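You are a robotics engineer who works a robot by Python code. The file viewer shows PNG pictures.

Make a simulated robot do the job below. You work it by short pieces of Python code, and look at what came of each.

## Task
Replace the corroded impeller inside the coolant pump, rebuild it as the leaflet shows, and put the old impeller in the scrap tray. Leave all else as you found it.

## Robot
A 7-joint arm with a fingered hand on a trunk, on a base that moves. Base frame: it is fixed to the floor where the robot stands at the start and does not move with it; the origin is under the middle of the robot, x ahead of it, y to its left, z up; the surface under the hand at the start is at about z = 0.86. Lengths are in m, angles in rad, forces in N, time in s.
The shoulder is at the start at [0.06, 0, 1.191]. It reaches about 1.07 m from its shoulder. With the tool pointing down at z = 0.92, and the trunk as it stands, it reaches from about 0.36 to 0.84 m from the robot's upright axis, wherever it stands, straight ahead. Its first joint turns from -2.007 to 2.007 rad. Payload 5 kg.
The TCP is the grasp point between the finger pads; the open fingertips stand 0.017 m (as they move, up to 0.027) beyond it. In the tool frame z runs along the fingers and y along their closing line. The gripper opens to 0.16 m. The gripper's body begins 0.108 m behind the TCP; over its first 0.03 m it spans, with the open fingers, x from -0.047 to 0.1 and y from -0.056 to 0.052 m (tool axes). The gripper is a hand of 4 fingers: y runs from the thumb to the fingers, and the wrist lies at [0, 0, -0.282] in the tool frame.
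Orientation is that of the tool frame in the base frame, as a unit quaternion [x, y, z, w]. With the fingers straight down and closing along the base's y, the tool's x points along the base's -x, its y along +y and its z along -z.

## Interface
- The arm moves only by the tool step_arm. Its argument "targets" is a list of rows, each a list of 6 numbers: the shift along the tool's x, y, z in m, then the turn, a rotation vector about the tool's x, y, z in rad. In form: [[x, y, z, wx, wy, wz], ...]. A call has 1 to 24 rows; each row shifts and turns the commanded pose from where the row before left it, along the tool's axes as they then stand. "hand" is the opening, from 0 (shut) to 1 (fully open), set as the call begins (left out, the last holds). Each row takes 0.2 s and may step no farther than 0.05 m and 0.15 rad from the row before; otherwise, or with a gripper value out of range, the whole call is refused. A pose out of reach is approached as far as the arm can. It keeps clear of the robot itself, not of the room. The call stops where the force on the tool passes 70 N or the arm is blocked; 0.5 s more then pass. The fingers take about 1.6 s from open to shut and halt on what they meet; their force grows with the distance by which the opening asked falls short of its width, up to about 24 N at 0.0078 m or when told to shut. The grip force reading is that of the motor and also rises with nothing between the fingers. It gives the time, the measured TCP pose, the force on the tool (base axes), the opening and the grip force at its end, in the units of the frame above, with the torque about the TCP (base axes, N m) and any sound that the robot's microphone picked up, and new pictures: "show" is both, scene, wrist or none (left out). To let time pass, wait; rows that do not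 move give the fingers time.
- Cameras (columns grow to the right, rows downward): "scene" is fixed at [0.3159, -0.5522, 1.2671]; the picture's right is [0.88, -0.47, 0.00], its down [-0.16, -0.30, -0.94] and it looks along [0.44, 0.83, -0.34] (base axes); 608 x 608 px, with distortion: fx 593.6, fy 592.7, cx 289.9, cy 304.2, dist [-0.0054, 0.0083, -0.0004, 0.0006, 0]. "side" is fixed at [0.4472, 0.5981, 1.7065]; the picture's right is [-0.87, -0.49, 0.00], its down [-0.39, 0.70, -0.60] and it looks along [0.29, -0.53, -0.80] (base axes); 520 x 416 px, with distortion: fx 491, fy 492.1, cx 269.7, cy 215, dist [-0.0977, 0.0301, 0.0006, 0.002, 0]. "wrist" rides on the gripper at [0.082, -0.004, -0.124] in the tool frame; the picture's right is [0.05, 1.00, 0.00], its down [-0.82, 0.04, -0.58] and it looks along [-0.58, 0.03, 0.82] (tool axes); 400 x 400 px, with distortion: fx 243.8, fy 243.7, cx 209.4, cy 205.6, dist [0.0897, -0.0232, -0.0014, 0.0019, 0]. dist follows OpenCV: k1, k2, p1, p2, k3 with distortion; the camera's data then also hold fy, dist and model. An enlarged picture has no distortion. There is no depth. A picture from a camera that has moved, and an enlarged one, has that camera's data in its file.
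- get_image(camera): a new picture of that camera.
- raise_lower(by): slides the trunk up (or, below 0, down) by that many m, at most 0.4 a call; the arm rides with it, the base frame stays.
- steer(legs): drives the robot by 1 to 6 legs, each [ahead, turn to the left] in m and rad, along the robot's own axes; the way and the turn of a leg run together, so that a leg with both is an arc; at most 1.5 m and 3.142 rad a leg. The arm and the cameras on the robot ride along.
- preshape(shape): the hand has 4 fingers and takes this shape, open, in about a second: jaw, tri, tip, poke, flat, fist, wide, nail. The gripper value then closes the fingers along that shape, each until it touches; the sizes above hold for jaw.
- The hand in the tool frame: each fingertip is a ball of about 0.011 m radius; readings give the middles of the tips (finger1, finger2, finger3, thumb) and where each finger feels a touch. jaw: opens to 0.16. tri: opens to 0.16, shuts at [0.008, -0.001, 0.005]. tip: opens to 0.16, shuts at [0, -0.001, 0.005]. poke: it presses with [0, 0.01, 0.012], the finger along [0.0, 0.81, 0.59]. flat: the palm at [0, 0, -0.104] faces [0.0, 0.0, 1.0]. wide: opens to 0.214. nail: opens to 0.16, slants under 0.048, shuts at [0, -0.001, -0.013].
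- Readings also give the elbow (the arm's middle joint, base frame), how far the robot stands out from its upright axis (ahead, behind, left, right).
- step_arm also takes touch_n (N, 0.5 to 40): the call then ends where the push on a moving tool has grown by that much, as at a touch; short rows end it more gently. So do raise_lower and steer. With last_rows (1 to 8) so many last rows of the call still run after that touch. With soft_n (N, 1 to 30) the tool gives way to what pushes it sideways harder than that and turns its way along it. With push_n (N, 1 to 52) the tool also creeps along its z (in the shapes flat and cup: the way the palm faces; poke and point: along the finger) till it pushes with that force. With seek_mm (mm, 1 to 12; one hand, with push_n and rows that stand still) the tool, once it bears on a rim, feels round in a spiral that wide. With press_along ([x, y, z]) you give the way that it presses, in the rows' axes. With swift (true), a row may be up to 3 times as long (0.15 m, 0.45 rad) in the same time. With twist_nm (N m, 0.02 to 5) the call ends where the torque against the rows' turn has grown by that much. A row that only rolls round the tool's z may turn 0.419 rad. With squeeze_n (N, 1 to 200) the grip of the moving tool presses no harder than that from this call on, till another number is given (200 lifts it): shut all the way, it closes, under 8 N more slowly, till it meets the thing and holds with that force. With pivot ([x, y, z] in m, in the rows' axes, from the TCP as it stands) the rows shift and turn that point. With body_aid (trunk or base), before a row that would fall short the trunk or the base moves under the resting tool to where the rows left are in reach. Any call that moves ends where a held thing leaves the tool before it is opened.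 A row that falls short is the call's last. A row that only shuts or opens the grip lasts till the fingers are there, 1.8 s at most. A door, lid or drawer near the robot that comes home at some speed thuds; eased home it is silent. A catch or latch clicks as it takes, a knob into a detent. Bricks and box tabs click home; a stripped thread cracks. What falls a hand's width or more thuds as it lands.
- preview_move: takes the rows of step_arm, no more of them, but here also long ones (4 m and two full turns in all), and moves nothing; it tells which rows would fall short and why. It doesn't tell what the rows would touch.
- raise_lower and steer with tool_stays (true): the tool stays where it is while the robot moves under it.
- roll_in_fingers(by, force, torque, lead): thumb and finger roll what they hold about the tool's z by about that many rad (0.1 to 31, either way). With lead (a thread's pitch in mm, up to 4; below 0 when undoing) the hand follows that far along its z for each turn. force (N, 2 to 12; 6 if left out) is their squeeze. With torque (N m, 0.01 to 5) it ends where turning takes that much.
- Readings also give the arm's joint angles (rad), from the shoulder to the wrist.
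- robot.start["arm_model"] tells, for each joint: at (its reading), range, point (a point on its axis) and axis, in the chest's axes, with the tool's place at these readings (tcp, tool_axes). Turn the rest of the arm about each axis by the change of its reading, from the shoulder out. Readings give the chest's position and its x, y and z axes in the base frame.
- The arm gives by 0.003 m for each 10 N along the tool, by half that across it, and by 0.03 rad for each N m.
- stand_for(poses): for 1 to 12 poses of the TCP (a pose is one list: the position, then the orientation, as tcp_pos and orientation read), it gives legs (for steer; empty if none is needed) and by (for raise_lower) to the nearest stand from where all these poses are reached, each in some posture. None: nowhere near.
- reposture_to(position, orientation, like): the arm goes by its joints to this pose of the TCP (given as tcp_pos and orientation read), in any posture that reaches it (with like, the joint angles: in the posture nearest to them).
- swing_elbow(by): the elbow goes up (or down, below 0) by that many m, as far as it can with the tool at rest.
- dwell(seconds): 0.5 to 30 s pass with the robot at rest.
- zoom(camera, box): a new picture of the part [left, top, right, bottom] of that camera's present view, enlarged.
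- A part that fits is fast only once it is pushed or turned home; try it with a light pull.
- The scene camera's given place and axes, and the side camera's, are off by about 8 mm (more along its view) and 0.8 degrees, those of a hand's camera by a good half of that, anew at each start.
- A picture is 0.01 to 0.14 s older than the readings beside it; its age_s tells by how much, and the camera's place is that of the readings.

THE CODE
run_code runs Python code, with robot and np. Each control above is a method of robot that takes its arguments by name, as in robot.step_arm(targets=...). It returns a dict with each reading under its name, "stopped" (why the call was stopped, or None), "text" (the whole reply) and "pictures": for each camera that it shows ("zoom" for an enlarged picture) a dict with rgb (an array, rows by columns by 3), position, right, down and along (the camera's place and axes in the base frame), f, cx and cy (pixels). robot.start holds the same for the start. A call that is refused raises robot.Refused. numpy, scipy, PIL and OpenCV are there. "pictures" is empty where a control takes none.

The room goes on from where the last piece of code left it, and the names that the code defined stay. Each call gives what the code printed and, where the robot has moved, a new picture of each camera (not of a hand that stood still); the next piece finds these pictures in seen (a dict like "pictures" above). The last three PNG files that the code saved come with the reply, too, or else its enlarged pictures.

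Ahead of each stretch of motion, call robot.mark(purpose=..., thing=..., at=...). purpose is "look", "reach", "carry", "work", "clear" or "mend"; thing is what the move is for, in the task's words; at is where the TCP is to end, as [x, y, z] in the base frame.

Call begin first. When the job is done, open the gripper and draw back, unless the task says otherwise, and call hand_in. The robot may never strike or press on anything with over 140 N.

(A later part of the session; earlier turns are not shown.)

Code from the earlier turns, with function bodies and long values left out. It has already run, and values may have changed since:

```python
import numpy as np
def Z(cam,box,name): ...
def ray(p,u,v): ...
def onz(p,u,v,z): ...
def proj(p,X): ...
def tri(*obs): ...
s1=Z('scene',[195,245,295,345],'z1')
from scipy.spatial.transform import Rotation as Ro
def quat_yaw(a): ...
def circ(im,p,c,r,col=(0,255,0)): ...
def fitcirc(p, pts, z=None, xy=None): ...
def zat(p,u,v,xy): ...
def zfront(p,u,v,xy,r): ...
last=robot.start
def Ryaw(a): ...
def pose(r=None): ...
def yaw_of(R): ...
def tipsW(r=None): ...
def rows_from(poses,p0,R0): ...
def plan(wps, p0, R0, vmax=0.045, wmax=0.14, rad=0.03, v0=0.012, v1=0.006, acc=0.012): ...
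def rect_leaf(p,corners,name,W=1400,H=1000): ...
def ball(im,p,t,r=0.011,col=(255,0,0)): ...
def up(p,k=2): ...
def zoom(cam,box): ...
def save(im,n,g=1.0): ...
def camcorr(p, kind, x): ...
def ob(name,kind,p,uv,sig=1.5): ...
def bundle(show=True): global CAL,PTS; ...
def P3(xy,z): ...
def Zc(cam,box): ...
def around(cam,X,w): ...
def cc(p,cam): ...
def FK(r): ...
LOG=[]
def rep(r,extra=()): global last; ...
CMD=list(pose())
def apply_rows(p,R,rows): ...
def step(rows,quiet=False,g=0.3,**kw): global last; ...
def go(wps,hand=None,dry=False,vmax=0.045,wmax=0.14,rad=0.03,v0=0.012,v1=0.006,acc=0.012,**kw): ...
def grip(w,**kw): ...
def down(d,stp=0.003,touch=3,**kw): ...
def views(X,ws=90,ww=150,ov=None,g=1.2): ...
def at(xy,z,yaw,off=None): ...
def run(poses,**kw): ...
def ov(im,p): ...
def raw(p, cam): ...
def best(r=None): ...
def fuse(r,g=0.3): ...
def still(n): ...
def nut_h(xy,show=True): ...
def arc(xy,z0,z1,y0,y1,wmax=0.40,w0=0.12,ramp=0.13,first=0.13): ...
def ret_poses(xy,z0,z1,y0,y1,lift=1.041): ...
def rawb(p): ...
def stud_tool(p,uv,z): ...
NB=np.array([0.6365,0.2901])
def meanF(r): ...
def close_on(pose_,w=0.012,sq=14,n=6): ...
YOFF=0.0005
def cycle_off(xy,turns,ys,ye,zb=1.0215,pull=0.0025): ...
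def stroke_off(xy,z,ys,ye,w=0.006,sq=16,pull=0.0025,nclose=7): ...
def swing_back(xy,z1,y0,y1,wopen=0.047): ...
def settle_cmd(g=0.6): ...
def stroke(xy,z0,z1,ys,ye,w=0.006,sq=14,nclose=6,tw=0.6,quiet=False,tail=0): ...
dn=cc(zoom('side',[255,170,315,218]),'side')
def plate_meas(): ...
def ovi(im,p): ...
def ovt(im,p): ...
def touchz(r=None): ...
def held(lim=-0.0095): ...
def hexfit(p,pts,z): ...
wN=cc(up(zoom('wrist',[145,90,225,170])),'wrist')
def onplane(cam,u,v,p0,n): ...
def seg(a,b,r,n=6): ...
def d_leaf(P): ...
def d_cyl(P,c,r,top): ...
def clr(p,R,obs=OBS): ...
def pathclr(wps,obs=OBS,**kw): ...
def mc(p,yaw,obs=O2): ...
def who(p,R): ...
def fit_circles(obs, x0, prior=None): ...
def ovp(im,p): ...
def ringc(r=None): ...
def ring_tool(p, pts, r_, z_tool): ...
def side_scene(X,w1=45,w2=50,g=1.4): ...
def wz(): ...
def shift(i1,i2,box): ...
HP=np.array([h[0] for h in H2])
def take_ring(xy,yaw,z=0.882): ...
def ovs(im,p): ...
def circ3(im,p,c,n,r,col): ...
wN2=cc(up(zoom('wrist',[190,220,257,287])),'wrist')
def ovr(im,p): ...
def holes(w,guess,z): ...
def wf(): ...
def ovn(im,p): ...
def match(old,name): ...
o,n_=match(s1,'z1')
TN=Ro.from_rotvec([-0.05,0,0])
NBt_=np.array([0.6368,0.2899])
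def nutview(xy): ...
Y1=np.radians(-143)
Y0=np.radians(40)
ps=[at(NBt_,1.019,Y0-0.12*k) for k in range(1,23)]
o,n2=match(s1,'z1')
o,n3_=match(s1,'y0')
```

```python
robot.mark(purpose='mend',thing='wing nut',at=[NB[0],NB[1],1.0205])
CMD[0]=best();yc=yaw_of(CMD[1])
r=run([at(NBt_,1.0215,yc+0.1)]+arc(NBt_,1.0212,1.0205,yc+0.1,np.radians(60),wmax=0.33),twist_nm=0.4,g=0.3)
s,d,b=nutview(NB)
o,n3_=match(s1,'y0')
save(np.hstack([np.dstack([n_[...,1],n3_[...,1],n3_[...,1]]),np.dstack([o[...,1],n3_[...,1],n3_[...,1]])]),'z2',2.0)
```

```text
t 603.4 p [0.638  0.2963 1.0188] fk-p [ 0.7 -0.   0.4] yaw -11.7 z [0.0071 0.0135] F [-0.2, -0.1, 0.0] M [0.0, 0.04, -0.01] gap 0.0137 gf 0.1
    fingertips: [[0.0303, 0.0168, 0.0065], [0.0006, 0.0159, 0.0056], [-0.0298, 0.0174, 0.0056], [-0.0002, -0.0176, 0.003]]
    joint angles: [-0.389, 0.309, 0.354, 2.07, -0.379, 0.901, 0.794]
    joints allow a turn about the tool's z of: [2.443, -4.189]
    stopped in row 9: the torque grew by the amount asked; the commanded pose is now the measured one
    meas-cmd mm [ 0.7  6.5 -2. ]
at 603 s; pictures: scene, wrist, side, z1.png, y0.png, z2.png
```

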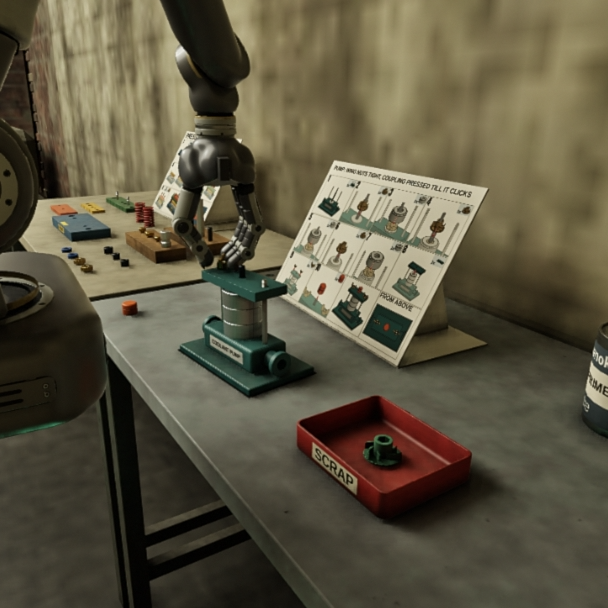

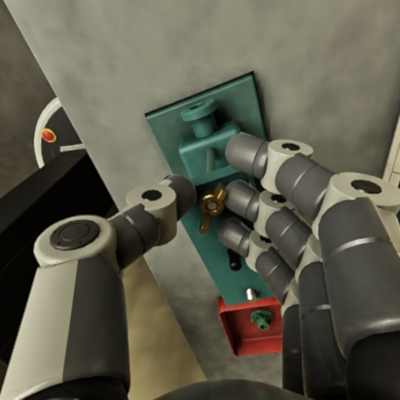

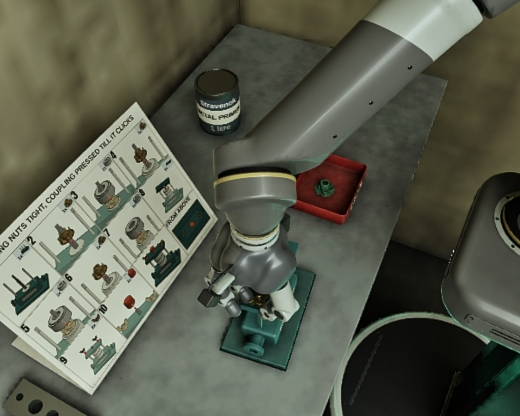

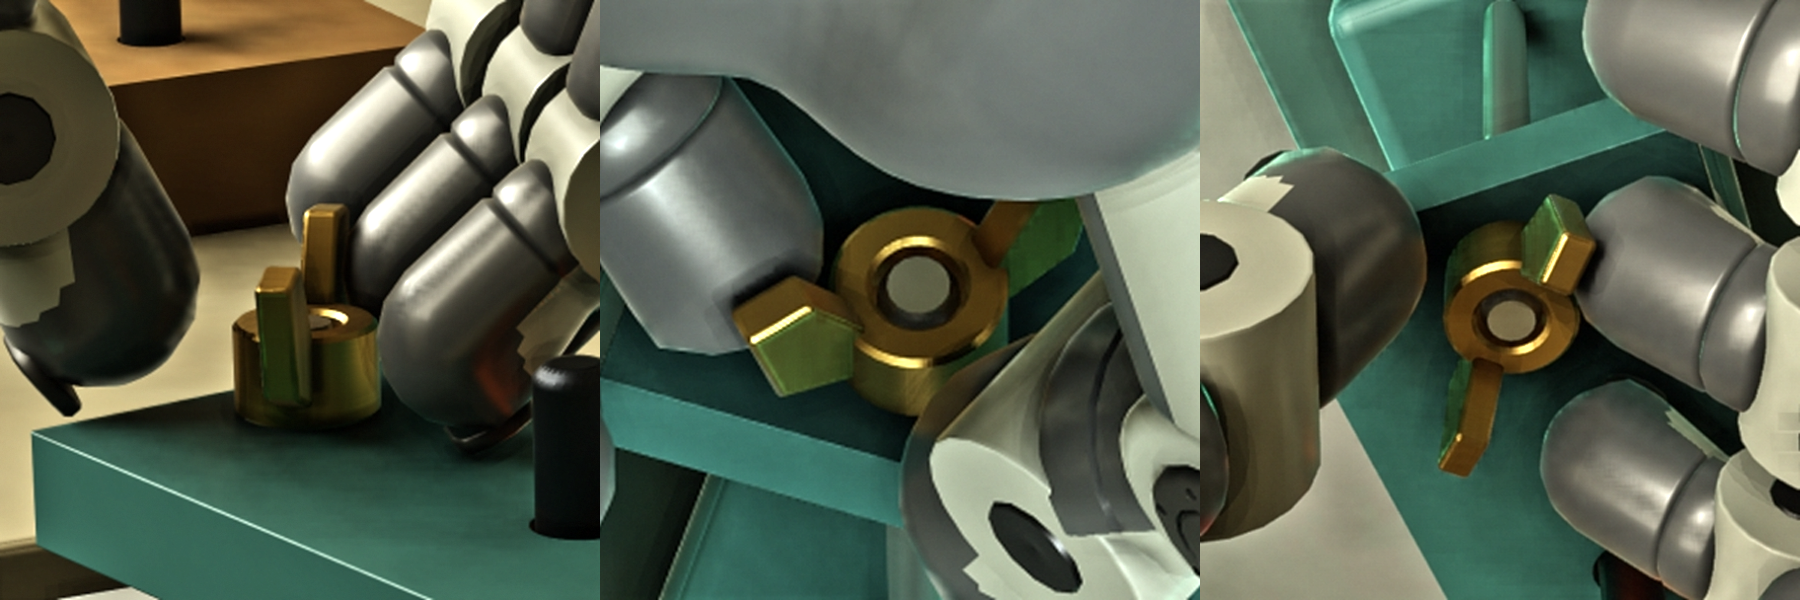

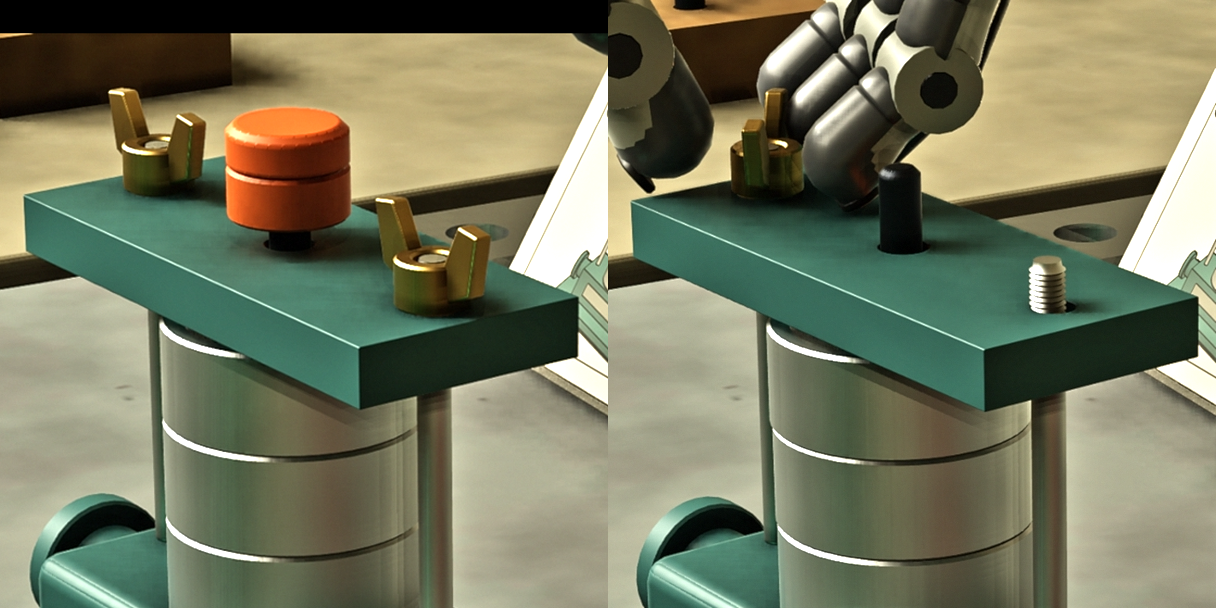

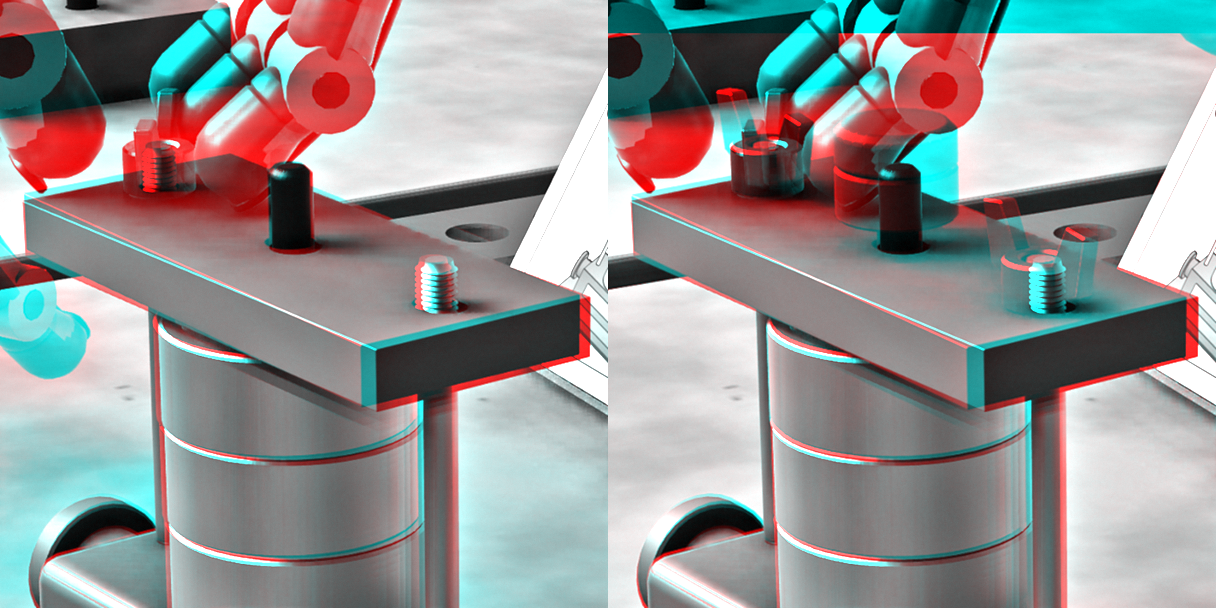

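```python
import inspect
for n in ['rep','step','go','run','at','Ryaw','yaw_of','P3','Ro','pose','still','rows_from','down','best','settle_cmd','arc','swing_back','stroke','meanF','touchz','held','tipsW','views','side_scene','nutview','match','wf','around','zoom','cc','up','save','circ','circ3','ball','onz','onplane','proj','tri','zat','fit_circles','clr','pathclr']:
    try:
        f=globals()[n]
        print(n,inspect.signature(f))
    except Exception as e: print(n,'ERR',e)
print(last['text'])
print(CMD)
print(tipsW())
side_scene(np.array([0.640,0.28,1.01]),0.07,0.07)
```

```text
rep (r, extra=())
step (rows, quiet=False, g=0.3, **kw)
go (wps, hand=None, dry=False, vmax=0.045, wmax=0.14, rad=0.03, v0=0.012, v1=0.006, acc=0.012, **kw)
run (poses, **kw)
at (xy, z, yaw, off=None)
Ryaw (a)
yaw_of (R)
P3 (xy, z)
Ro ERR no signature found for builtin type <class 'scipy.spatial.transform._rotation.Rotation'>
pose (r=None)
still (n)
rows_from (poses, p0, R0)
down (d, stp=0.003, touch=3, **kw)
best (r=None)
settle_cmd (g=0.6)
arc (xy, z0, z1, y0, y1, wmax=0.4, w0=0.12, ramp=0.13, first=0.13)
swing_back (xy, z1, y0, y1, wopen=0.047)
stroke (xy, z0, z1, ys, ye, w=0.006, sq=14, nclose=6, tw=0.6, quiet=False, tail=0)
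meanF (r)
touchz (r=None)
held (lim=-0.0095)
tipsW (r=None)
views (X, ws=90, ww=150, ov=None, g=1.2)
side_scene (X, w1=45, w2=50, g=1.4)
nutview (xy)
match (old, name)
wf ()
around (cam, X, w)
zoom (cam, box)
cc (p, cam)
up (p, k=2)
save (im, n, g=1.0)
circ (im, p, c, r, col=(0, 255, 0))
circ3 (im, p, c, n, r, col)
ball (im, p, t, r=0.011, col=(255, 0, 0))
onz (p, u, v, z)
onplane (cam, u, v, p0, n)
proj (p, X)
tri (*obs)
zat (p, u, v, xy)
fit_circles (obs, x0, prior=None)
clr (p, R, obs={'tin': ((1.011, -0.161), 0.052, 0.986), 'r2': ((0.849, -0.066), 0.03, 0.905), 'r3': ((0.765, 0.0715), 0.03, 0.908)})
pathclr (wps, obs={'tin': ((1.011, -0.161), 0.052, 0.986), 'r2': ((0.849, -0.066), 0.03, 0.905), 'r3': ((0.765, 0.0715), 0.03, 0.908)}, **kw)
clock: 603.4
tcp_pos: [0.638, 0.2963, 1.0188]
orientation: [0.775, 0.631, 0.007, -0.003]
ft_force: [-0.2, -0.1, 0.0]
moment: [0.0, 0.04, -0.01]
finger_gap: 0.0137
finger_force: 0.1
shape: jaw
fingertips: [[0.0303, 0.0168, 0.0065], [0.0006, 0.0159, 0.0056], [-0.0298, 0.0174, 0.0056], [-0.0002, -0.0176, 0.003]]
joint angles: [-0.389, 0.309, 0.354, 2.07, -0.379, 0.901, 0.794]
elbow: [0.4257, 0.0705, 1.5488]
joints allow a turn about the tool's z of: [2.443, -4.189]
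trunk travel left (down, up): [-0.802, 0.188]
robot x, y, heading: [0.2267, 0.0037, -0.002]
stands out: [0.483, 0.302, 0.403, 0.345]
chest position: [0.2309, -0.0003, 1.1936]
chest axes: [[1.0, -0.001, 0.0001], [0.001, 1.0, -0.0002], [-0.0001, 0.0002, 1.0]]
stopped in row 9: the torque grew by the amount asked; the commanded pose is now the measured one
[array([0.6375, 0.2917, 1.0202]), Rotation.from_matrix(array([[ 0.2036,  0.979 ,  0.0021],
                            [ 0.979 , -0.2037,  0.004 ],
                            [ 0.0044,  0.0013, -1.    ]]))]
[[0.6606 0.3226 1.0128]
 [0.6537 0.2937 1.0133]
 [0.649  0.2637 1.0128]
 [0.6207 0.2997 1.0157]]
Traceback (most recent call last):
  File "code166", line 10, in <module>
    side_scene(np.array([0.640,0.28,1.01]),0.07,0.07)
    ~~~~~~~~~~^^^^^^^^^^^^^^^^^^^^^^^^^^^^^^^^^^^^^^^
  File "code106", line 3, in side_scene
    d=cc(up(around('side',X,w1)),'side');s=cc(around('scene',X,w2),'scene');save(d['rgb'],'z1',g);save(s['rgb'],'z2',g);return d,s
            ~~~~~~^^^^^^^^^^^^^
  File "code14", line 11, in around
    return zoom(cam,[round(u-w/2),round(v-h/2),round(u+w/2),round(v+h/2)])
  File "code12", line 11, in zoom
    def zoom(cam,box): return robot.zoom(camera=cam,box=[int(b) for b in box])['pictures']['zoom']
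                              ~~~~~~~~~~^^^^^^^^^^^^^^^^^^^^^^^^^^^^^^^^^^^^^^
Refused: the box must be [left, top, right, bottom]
at 603 s; pictures: none, as the robot has not moved
```

```python
d,s=side_scene(np.array([0.640,0.265,1.01]),90,110)
w=robot.get_image(camera='wrist')['pictures']['wrist']; save(up(w)['rgb'],'z3',1.2)
```

```text
at 603 s; pictures: z1.png, z2.png, z3.png
```

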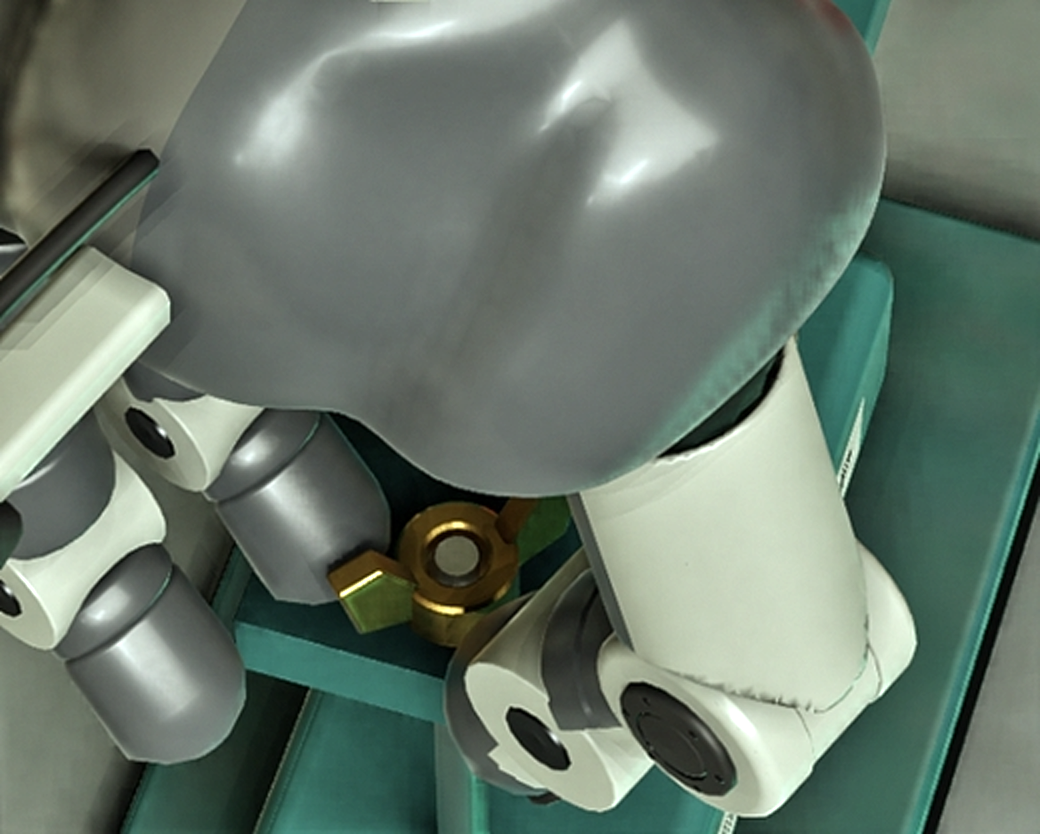

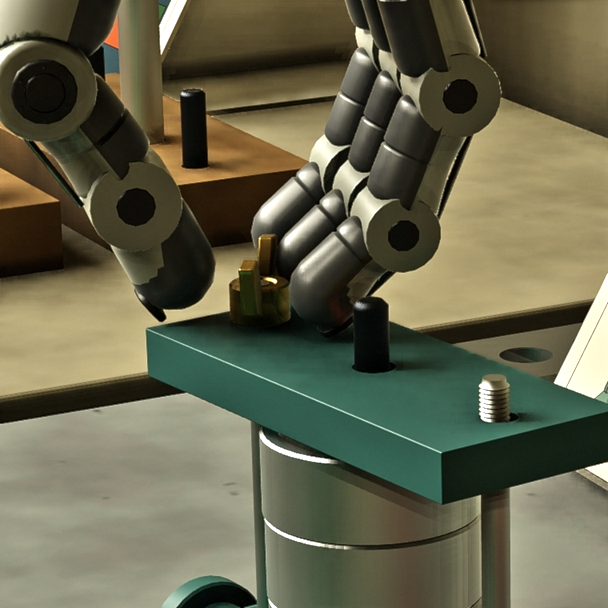

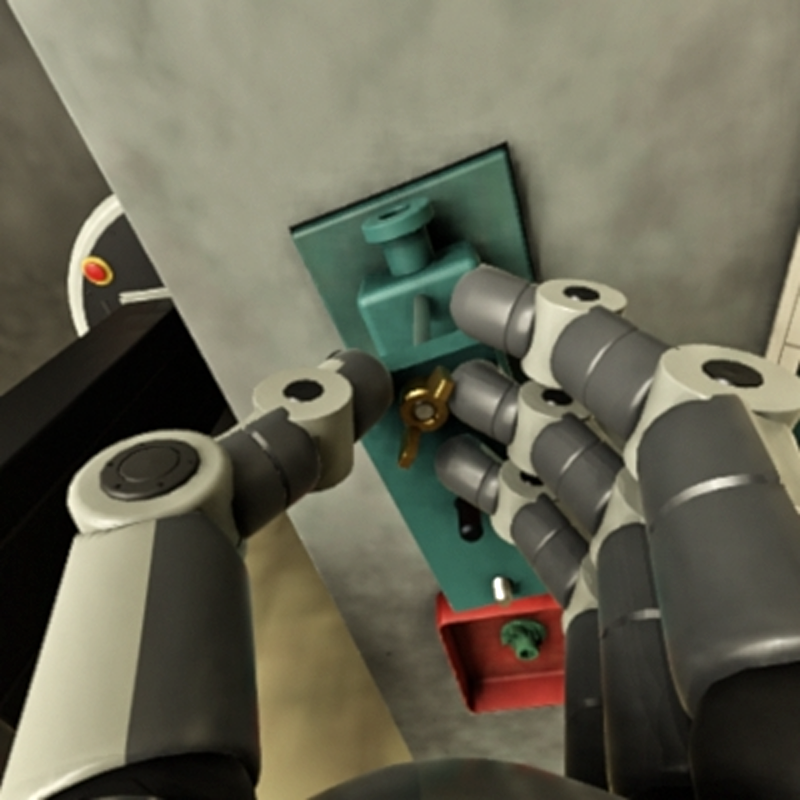

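```python
CMD[0],CMD[1]=best(),pose(last)[1]
p0=CMD[0].copy()
robot.mark(purpose='clear',thing='wing nut',at=[float(p0[0]),float(p0[1]),1.06])
R0_=Ryaw(yaw_of(CMD[1]))
r=step(rows_from([(p0+[0,0,0.001],CMD[1]),(p0+[0,0,0.004],CMD[1]),(p0+[0,0,0.012],R0_),(p0+[0,0,0.026],R0_),(p0+[0,0,0.038],R0_),(p0+[0,0,0.044],R0_)],*CMD),hand=0.028/0.16)
d,s=side_scene(np.array([0.646,0.235,1.0]),130,150)
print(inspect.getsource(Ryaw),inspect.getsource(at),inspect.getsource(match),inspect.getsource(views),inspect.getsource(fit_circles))
```

```text
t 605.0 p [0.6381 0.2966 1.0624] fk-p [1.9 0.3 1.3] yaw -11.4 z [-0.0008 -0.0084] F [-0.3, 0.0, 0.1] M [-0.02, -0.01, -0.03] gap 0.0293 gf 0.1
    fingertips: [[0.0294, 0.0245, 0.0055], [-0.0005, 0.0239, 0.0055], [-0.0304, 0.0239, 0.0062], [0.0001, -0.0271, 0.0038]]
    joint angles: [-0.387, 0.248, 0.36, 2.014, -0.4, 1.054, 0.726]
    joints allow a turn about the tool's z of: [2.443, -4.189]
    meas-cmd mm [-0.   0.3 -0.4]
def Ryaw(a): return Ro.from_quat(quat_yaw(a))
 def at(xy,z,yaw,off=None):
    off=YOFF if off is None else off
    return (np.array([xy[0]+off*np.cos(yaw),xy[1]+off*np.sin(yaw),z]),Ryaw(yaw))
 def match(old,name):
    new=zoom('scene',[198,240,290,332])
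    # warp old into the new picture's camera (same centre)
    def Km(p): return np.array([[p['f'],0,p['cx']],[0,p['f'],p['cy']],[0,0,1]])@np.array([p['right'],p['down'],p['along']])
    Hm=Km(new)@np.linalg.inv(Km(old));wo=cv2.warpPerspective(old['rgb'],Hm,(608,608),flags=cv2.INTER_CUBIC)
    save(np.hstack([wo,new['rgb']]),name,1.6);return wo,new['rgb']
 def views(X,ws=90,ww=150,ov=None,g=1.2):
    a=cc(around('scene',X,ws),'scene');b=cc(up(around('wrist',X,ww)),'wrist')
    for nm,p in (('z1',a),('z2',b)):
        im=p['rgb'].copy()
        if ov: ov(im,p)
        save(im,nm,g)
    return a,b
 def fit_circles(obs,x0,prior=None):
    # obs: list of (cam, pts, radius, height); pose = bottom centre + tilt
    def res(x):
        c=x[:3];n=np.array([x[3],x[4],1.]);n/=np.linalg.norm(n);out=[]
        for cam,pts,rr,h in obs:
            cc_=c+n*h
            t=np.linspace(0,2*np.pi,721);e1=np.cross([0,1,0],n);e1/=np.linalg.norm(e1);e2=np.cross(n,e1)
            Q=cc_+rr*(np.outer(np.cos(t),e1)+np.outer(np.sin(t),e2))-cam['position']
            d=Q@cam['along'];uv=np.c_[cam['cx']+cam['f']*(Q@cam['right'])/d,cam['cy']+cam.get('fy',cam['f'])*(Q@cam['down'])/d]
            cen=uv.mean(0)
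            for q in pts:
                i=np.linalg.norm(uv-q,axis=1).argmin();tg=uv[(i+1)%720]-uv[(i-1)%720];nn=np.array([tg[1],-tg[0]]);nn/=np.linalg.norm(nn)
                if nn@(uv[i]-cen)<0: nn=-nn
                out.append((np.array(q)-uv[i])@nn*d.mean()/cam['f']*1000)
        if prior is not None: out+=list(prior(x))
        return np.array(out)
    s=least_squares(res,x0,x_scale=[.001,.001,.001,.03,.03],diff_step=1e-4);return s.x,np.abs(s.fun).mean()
at 605 s; pictures: scene, wrist, side, z1.png, z2.png
```

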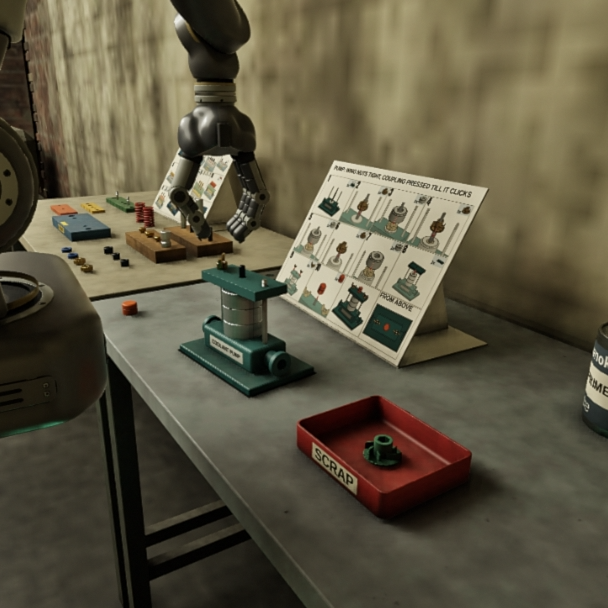

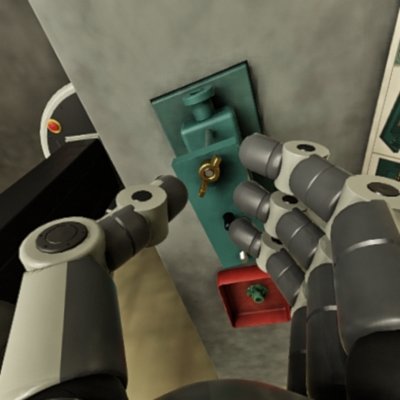

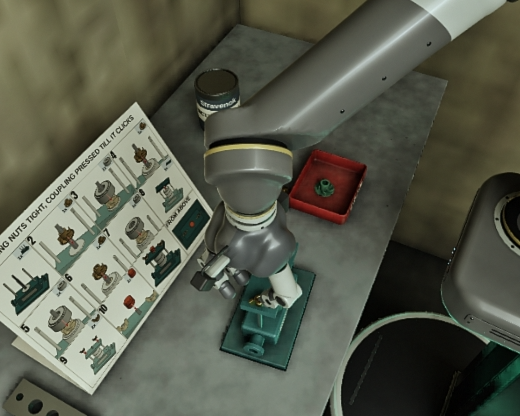

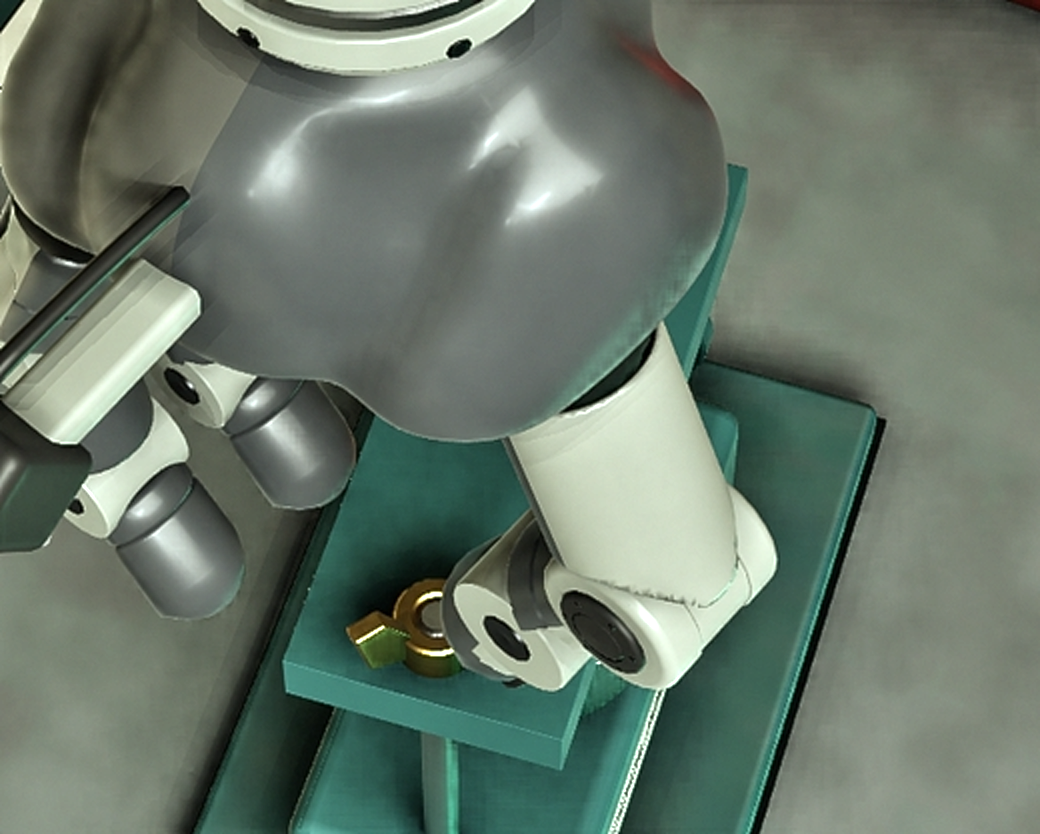

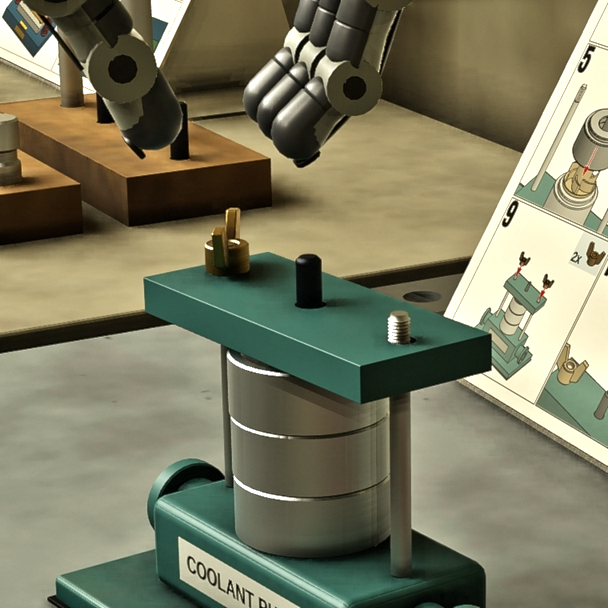

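```python
for nm,p in (('z1',wN),('z2',wN2),('z3',dn)):
    print(nm,p['rgb'].shape,np.round(p['position'],3),np.round(p['right'],2),np.round(p['down'],2),np.round(p['along'],2),round(p['f']))
    save(p['rgb'],nm,1.3)
print(HP.shape, YOFF, TN.as_rotvec() if hasattr(TN,'as_rotvec') else TN)
```

```text
z1 (800, 800, 3) [ 0.856 -0.02   1.144] [ 0.42 -0.91  0.  ] [-0.74 -0.34  0.58] [-0.53 -0.24 -0.81] 2454
z2 (800, 800, 3) [0.787 0.16  1.021] [ 0.97 -0.24  0.02] [-0.2  -0.74  0.64] [-0.14 -0.62 -0.77] 2920
z3 (417, 520, 3) [0.449 0.594 1.701] [-0.87 -0.49  0.  ] [-0.39  0.7  -0.6 ] [ 0.29 -0.53 -0.8 ] 4247
(87, 3) 0.0005 [-0.05  0.    0.  ]
at 605 s; pictures: z1.png, z2.png, z3.png
```

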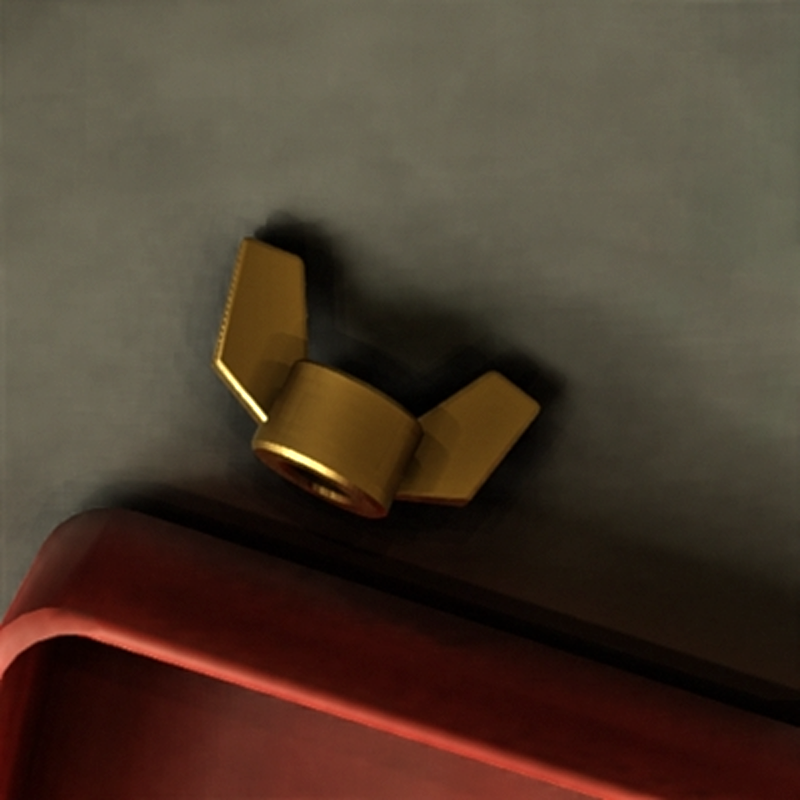

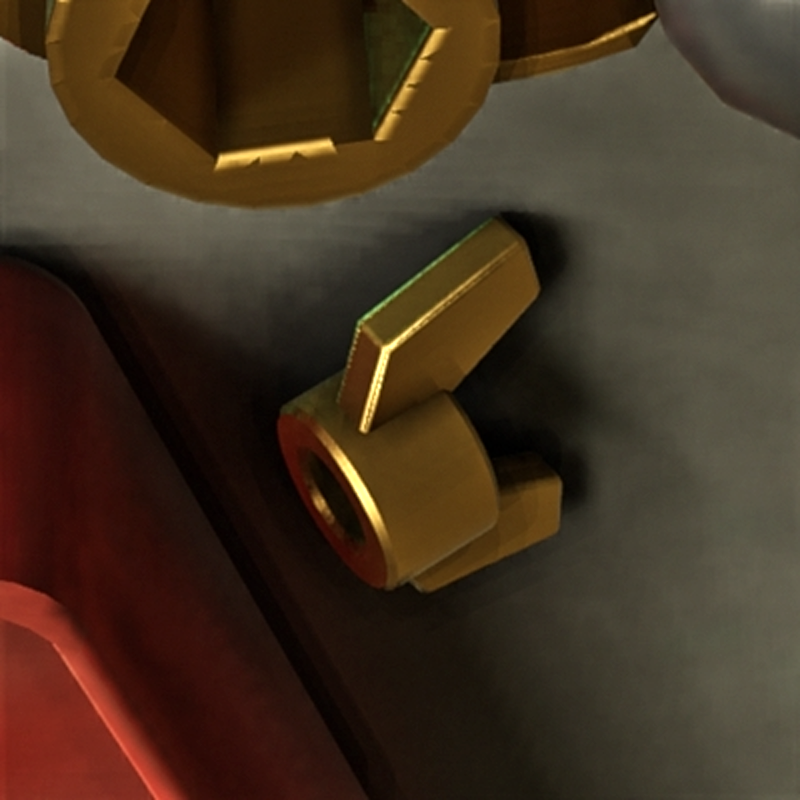

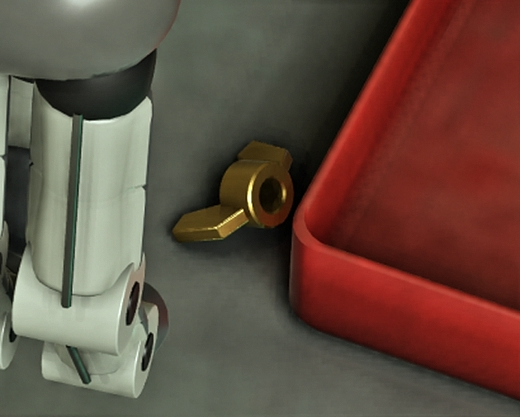

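```python
pts={'+UO':((246,238),(526,238)),'+IT':((301,257),(540,287)),'+LO':((216,359),(386,348)),'-UO':((541,405),(560,532)),'-IT':((497,371),(561,478)),'-LO':((469,503),(425,591))}
NP={}
for k,(a,b) in pts.items():
    t=tri((wN,*a),(wN2,*b)); NP[k]=t; print(k,t)
for uv in [(60,620),(200,650),(400,722),(620,795)]: print('rim',onz(wN,*uv,0.89))
for uv in [(150,515),(400,598),(790,725)]: print('foot',onz(wN,*uv,0.861))
seen_n=set()
for L in LOG:
    if L.get('shape')=='nail':
        k=(round(L['finger_gap'],3),round(L['finger_force']))
        if k not in seen_n:
            seen_n.add(k);print(k,L['fingertips'])
```

```text
+UO (array([ 0.77  , -0.0123,  0.8653]), [0.0013, 0.0013])
+IT (array([ 0.7702, -0.0186,  0.8649]), [0.0011, 0.0011])
+LO (array([ 0.7582, -0.0139,  0.8723]), [0.0011, 0.0011])
-UO (array([ 0.7663, -0.0493,  0.8657]), [0.0011, 0.0011])
-IT (array([ 0.7676, -0.0433,  0.8647]), [0.0011, 0.0011])
-LO (array([ 0.7546, -0.0456,  0.8721]), [0.0012, 0.0012])
rim [ 0.729  -0.0081  0.89  ]
rim [ 0.732  -0.0233  0.89  ]
rim [ 0.7331 -0.0467  0.89  ]
rim [ 0.735  -0.0732  0.89  ]
foot [ 0.732  -0.0126  0.861 ]
foot [ 0.7346 -0.0437  0.861 ]
foot [ 0.7392 -0.0947  0.861 ]
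(0.158, 0) [[0.03, 0.1195, -0.0107], [0.0, 0.085, 0.0088], [-0.03, 0.1157, -0.0079], [0.0002, -0.0858, 0.0074]]
(0.048, 0) [[0.0305, 0.1232, -0.0136], [-0.0002, 0.0337, -0.0122], [-0.0297, 0.1224, -0.0121], [-0.0003, -0.0363, -0.0142]]
(0.037, 10) [[0.0302, 0.1079, -0.0014], [0.0003, 0.0285, -0.0111], [-0.0293, 0.0972, 0.0033], [-0.0002, -0.032, -0.0135]]
(0.034, 10) [[0.0302, 0.1079, -0.0014], [0.0006, 0.027, -0.012], [-0.0295, 0.0956, 0.0046], [0.0, -0.0296, -0.0142]]
(0.049, 0) [[0.03, 0.123, -0.012], [0.0004, 0.0349, -0.0105], [-0.0303, 0.1204, -0.0116], [0.0004, -0.0367, -0.0146]]
(0.03, 0) [[0.0296, 0.1236, -0.0146], [-0.0001, 0.025, -0.0119], [-0.0301, 0.1242, -0.0156], [0.0, -0.0279, -0.0143]]
(0.016, 10) [[0.0297, 0.0962, 0.0038], [-0.0004, 0.0173, -0.0131], [-0.0303, 0.0954, 0.0043], [-0.0002, -0.0198, -0.0149]]
(0.008, 5) [[0.0304, 0.0935, 0.0044], [0.0004, 0.0124, -0.0126], [-0.0298, 0.0929, 0.0049], [0.0001, -0.0164, -0.0134]]
(0.037, 14) [[0.0305, 0.0997, 0.0017], [0.0009, 0.0288, -0.0123], [-0.0299, 0.0984, 0.0014], [-0.0001, -0.0317, -0.0139]]
(0.036, 14) [[0.0298, 0.0939, 0.0044], [0.0009, 0.0288, -0.0123], [-0.0308, 0.0944, 0.0038], [-0.0001, -0.0317, -0.0139]]
(0.159, 0) [[0.0306, 0.1187, -0.0098], [0.0001, 0.0896, 0.0071], [-0.0297, 0.1178, -0.0086], [-0.0001, -0.0906, 0.0051]]
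(0.05, 0) [[0.0295, 0.1249, -0.0151], [-0.001, 0.0366, -0.0103], [-0.0303, 0.1253, -0.0147], [-0.0001, -0.0382, -0.0121]]
(0.039, 14) [[0.0302, 0.0959, 0.0041], [0.0, 0.0298, -0.0119], [-0.0301, 0.0947, 0.0042], [0.0, -0.0312, -0.0141]]
(0.038, 14) [[0.0302, 0.0959, 0.0041], [0.0, 0.0298, -0.0119], [-0.0301, 0.0947, 0.0042], [0.0, -0.0312, -0.0141]]
(0.052, 0) [[0.0309, 0.117, -0.0079], [-0.0004, 0.0359, -0.0085], [-0.03, 0.1178, -0.0087], [0.0002, -0.0397, -0.0094]]
(0.054, 0) [[0.0305, 0.1238, -0.0154], [-0.0003, 0.0369, -0.0076], [-0.0294, 0.124, -0.015], [-0.0002, -0.0403, -0.0093]]
(0.16, 0) [[0.0299, 0.1194, -0.0091], [0.0001, 0.0908, 0.0071], [-0.0292, 0.1176, -0.0088], [0.0002, -0.0906, 0.005]]
(0.04, 14) [[0.0293, 0.1024, 0.0018], [0.0003, 0.0319, -0.0111], [-0.0307, 0.1011, 0.0009], [-0.0001, -0.0318, -0.013]]
(0.04, 5) [[0.0299, 0.0952, 0.0045], [0.0003, 0.0319, -0.0111], [-0.0302, 0.0992, 0.0029], [-0.0001, -0.0318, -0.013]]
(0.047, 0) [[0.03, 0.123, -0.0129], [0.0002, 0.0326, -0.0109], [-0.0304, 0.1211, -0.0108], [0.0008, -0.0352, -0.0129]]
(0.035, 14) [[0.0302, 0.0951, 0.0038], [0.0005, 0.0282, -0.0117], [-0.0296, 0.0961, 0.0043], [0.0005, -0.0312, -0.0143]]
(0.037, 12) [[0.0296, 0.1005, 0.0027], [0.0, 0.0302, -0.0121], [-0.0295, 0.0981, 0.0024], [0.0, -0.0319, -0.0138]]
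(0.038, 12) [[0.0293, 0.0947, 0.004], [0.0, 0.0302, -0.0121], [-0.0304, 0.0947, 0.0047], [0.0, -0.0319, -0.0138]]
(0.022, 0) [[0.0307, 0.1212, -0.0118], [0.0003, 0.0202, -0.0126], [-0.0299, 0.1247, -0.0151], [-0.0001, -0.0246, -0.0132]]
(0.001, 10) [[0.0303, 0.1176, -0.0075], [0.0001, 0.0085, -0.0117], [-0.0299, 0.1192, -0.0111], [0.0, -0.015, -0.0138]]
(0.0, 4) [[0.0301, 0.1045, -0.0004], [0.0002, 0.0086, -0.0116], [-0.0301, 0.1007, 0.0021], [0.0, -0.015, -0.0138]]
(0.0, 5) [[0.0296, 0.1026, 0.0009], [0.0002, 0.0093, -0.0109], [-0.031, 0.1013, 0.0013], [0.0, -0.015, -0.0138]]
(0.0, 6) [[0.0306, 0.0967, 0.003], [0.0001, 0.0089, -0.012], [-0.0303, 0.0968, 0.0039], [0.0, -0.015, -0.0138]]
at 605 s; pictures: none, as the robot has not moved
```

```python
sc=cc(seen['scene'],'scene') if 'scene' in seen else cc(robot.get_image(camera='scene')['pictures']['scene'],'scene')
for uv in [(297,425),(378,396),(472,454),(384,519)]: print(np.round(onz(sc,*uv,0.89),3))
def Rh(a,pitch=0.0):
    # level hand pointing at azimuth a, camera below; pitch>0 = pointing down
    z=np.array([np.cos(a)*np.cos(pitch),np.sin(a)*np.cos(pitch),-np.sin(pitch)]);y=np.array([-np.sin(a),np.cos(a),0]);x=np.cross(y,z)
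    return Ro.from_matrix(np.c_[x,y,z])
yA=np.radians(84.3)
print(np.round(Rh(yA-np.pi/2,np.pi/2).as_matrix(),2),np.round(Ryaw(yA).as_matrix(),2))
for a in (10,30,45,65,90):
    A=np.radians(a)
    P=[(np.array([0.70,0.1,1.07]),Ryaw(np.radians(40))),(np.array([0.768,-0.031,0.95]),Ryaw(yA)),(np.array([0.768,-0.031,0.862]),Ryaw(yA)),(np.array([0.768,-0.031,0.90]),Ryaw(yA)),
       (np.array([0.75,0.0,0.98]),Rh((A+yA-np.pi/2)/2,np.pi/4)),(np.array([0.70,0.10,1.06]),Rh(A,0.2)),(np.array([0.657,0.179,1.05]),Rh(A)),(np.array([0.657,0.179,1.025]),Rh(A))]
    print(a,robot.preview_move(targets=[[float(x) for x in w] for w in rows_from(P,*CMD)])['text'])
print(robot.start['arm_model'])
```

```text
[ 0.609 -0.012  0.89 ]
[0.737 0.003 0.89 ]
[ 0.752 -0.151  0.89 ]
[ 0.603 -0.193  0.89 ]
[[-1.   0.1  0. ]
 [ 0.1  1.  -0. ]
 [-0.  -0.  -1. ]] [[-1.   0.1  0. ]
 [ 0.1  1.   0. ]
 [ 0.   0.  -1. ]]
10 would fall short: row 5, 6, 7, 8 (row 5: joint 4 at its end (1 is at the shoulder); short by 0.018 m and 0.157 rad; the last pose is in reach with the trunk moved by 0.1 m; with body_aid the robot looks for a place from which the rows are in reach)
fingertips at the last pose, as now bent (base frame): [[0.658, 0.206, 0.995], [0.658, 0.206, 1.025], [0.659, 0.205, 1.055], [0.666, 0.154, 1.025]]
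30 would fall short: row 5, 6, 7, 8 (row 5: joint 4 at its end (1 is at the shoulder); short by 0.014 m and 0.14 rad; the last pose is in reach with the trunk moved by 0.15 m; with body_aid the robot looks for a place from which the rows are in reach)
fingertips at the last pose, as now bent (base frame): [[0.65, 0.205, 0.995], [0.65, 0.205, 1.025], [0.65, 0.204, 1.055], [0.674, 0.159, 1.025]]
45 would fall short: row 5, 6, 7, 8 (row 5: joint 4 at its end (1 is at the shoulder); short by 0.01 m and 0.105 rad; the last pose is in reach with the trunk moved by 0.1 m; with body_aid the robot looks for a place from which the rows are in reach)
fingertips at the last pose, as now bent (base frame): [[0.643, 0.202, 0.995], [0.643, 0.202, 1.025], [0.644, 0.201, 1.055], [0.679, 0.164, 1.026]]
65 every row is in reach
fingertips at the last pose, as now bent (base frame): [[0.637, 0.196, 0.995], [0.637, 0.196, 1.025], [0.638, 0.196, 1.055], [0.683, 0.172, 1.025]]
90 would fall short: row 6, 7, 8 (row 6: the arm would meet the robot's body; short by 0.013 m and 0.105 rad; another posture of the arm reaches the last pose; with body_aid the robot looks for a place from which the rows are in reach)
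fingertips at the last pose, as now bent (base frame): [[0.632, 0.186, 0.995], [0.632, 0.186, 1.025], [0.633, 0.186, 1.055], [0.684, 0.184, 1.025]]
{'at': [0.84107, 0.47456, 0.72169, 1.56608, -0.74491, 1.45194, -2.05024], 'range': [[-1.95477, 1.95477], [-0.31416, 2.70526], [-2.56563, 2.56563], [0.03491, 2.56563], [-2.86234, 2.86234], [-2.86234, 2.86234], [-3.00197, 3.00197]], 'point': [[0.0599, 0.0, -0.0999], [0.0599, 0.0, 0.0001], [0.0953, -0.0395, 0.1033], [0.2149, -0.134, 0.3306], [0.3449, -0.1549, 0.3233], [0.5959, -0.1706, 0.2327], [0.5959, -0.1706, 0.1627]], 'axis': [[0.0001, 0.0, -1.0], [0.7454, 0.6667, 0.0], [0.3046, -0.3406, 0.8895], [0.1677, 0.9385, 0.3019], [0.939, -0.0588, -0.3388], [0.4002, 0.7678, -0.5004], [0.0004, -0.0004, -1.0]], 'slides': [False, False, False, False, False, False, False], 'tcp': [0.596, -0.1707, -0.049], 'tool_axes': [[-1.0, 0.0009, -0.0004], [0.0009, 1.0, -0.0004], [0.0004, -0.0004, -1.0]]}
at 605 s; pictures: scene, wrist, side
```

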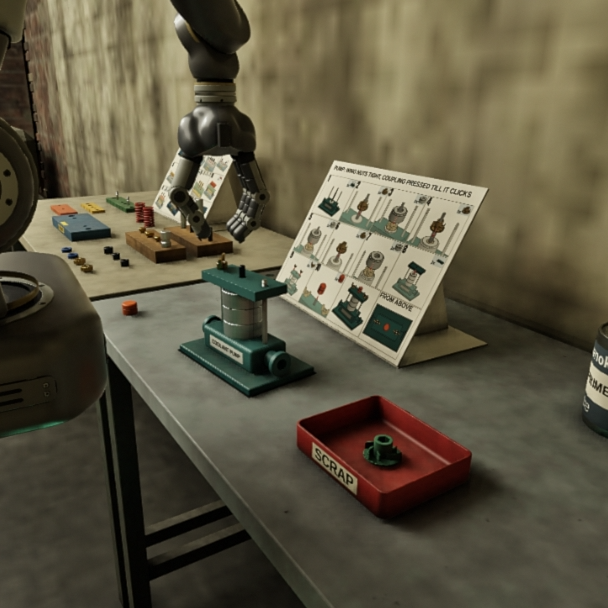

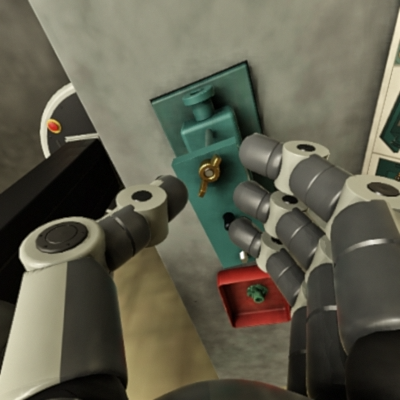

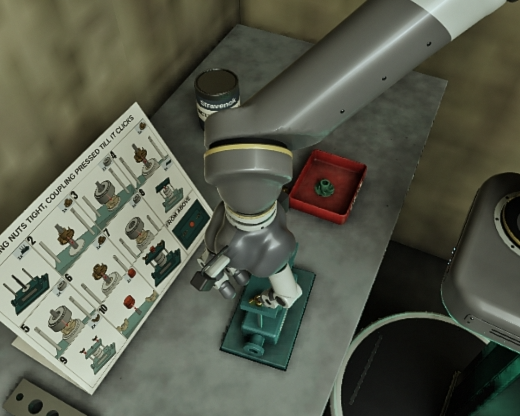

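```python
OB2={'tin':((1.011,-0.161),0.052,0.986),'pump':((0.647,0.235),0.085,1.022),'pbase':((0.647,0.235),0.125,0.93)}
PA=np.array([0.768,-0.029])
wps=[(np.array([0.70,0.10,1.075]),Ryaw(np.radians(35))),(np.array([0.766,-0.025,1.0]),Ryaw(np.radians(76))),(P3(PA,0.905),Ryaw(yA))]
print(pathclr(wps,obs=OB2))
print(np.round(HP.min(0),3),np.round(HP.max(0),3))
go(wps,dry=True,rad=0.06)
```

```text
[0.642 0.284 1.064] -9 {'leaf': 175, 'tin': 428, 'pump': 25, 'pbase': 117}
[0.649 0.262 1.065] -4 {'leaf': 172, 'tin': 412, 'pump': 28, 'pbase': 118}
[0.658 0.233 1.067] 3 {'leaf': 164, 'tin': 391, 'pump': 33, 'pbase': 120}
[0.668 0.2   1.069] 11 {'leaf': 154, 'tin': 369, 'pump': 35, 'pbase': 122}
[0.679 0.168 1.071] 19 {'leaf': 146, 'tin': 348, 'pump': 37, 'pbase': 124}
[0.689 0.135 1.073] 27 {'leaf': 139, 'tin': 329, 'pump': 43, 'pbase': 126}
[0.7   0.104 1.072] 34 {'leaf': 132, 'tin': 310, 'pump': 49, 'pbase': 125}
[0.711 0.079 1.062] 42 {'leaf': 121, 'tin': 294, 'pump': 49, 'pbase': 116}
[0.724 0.055 1.048] 50 {'leaf': 109, 'tin': 278, 'pump': 51, 'pbase': 103}
[0.736 0.031 1.034] 57 {'leaf': 99, 'tin': 263, 'pump': 59, 'pbase': 92}
[0.749 0.008 1.02 ] 65 {'leaf': 92, 'tin': 240, 'pump': 73, 'pbase': 84}
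[ 0.76  -0.014  1.004] 73 {'leaf': 87, 'tin': 217, 'pump': 87, 'pbase': 80}
[ 0.767 -0.026  0.972] 78 {'leaf': 78, 'tin': 201, 'pump': 96, 'pbase': 66}
[ 0.767 -0.028  0.939] 81 {'leaf': 66, 'tin': 193, 'pump': 95, 'pbase': 55}
[ 0.768 -0.029  0.916] 83 {'leaf': 59, 'tin': 186, 'pump': 95, 'pbase': 55}
[ 0.768 -0.029  0.905] 84 {'leaf': 55, 'tin': 183, 'pump': 95, 'pbase': 55}
None
[-0.03 -0.07 -0.29] [0.085 0.097 0.004]
16 every row is in reach
fingertips at the last pose, as now bent (base frame): [[0.741, 0.0, 0.9], [0.771, -0.003, 0.9], [0.801, -0.007, 0.9], [0.766, -0.055, 0.902]]
at 605 s; pictures: scene, wrist, side
```

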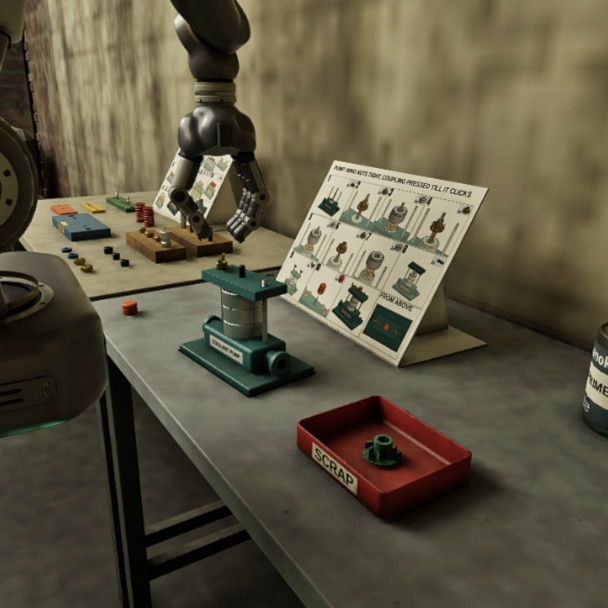

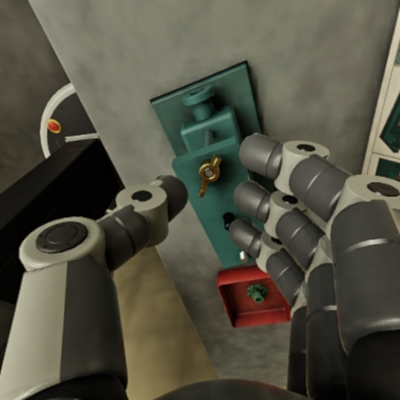

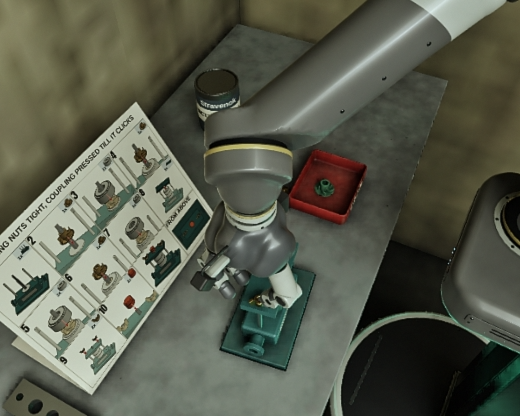

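```python
robot.mark(purpose='mend',thing='wing nut',at=[0.768,-0.029,0.90])
r=robot.preshape(shape='nail'); last=r
wps[-1]=(P3(PA,0.90),Ryaw(yA))
r=go(wps,hand=0.047/0.16,rad=0.06)
a=cc(around('scene',np.array([0.768,-0.029,0.91]),110),'scene'); save(a['rgb'],'z1',1.5)
b=cc(up(around('wrist',np.array([0.764,-0.03,0.88]),170)),'wrist'); save(b['rgb'],'z2',1.3)
d=cc(up(around('side',np.array([0.764,-0.03,0.88]),70)),'side'); save(d['rgb'],'z3',1.4)
```

```text
t 609.6 p [ 0.7683 -0.0287  0.9043] fk-p [ 1.4 -0.7 -0.6] yaw 84.2 z [-0.0002 -0.004 ] F [-0.2, -0.8, -0.6] M [-0.01, 0.0, 0.01] gap 0.0484 gf 0.0
    fingertips: [[0.0306, 0.1255, -0.0148], [-0.0001, 0.0334, -0.0118], [-0.0302, 0.1237, -0.0141], [0.0012, -0.0359, -0.0148]]
    joint angles: [0.271, 0.579, 0.25, 2.025, -0.431, 0.661, -1.478]
    joints allow a turn about the tool's z of: [6.283, -1.92]
    meas-cmd mm [0.3 0.3 4.3]
at 610 s; pictures: scene, wrist, side, z1.png, z2.png, z3.png
```

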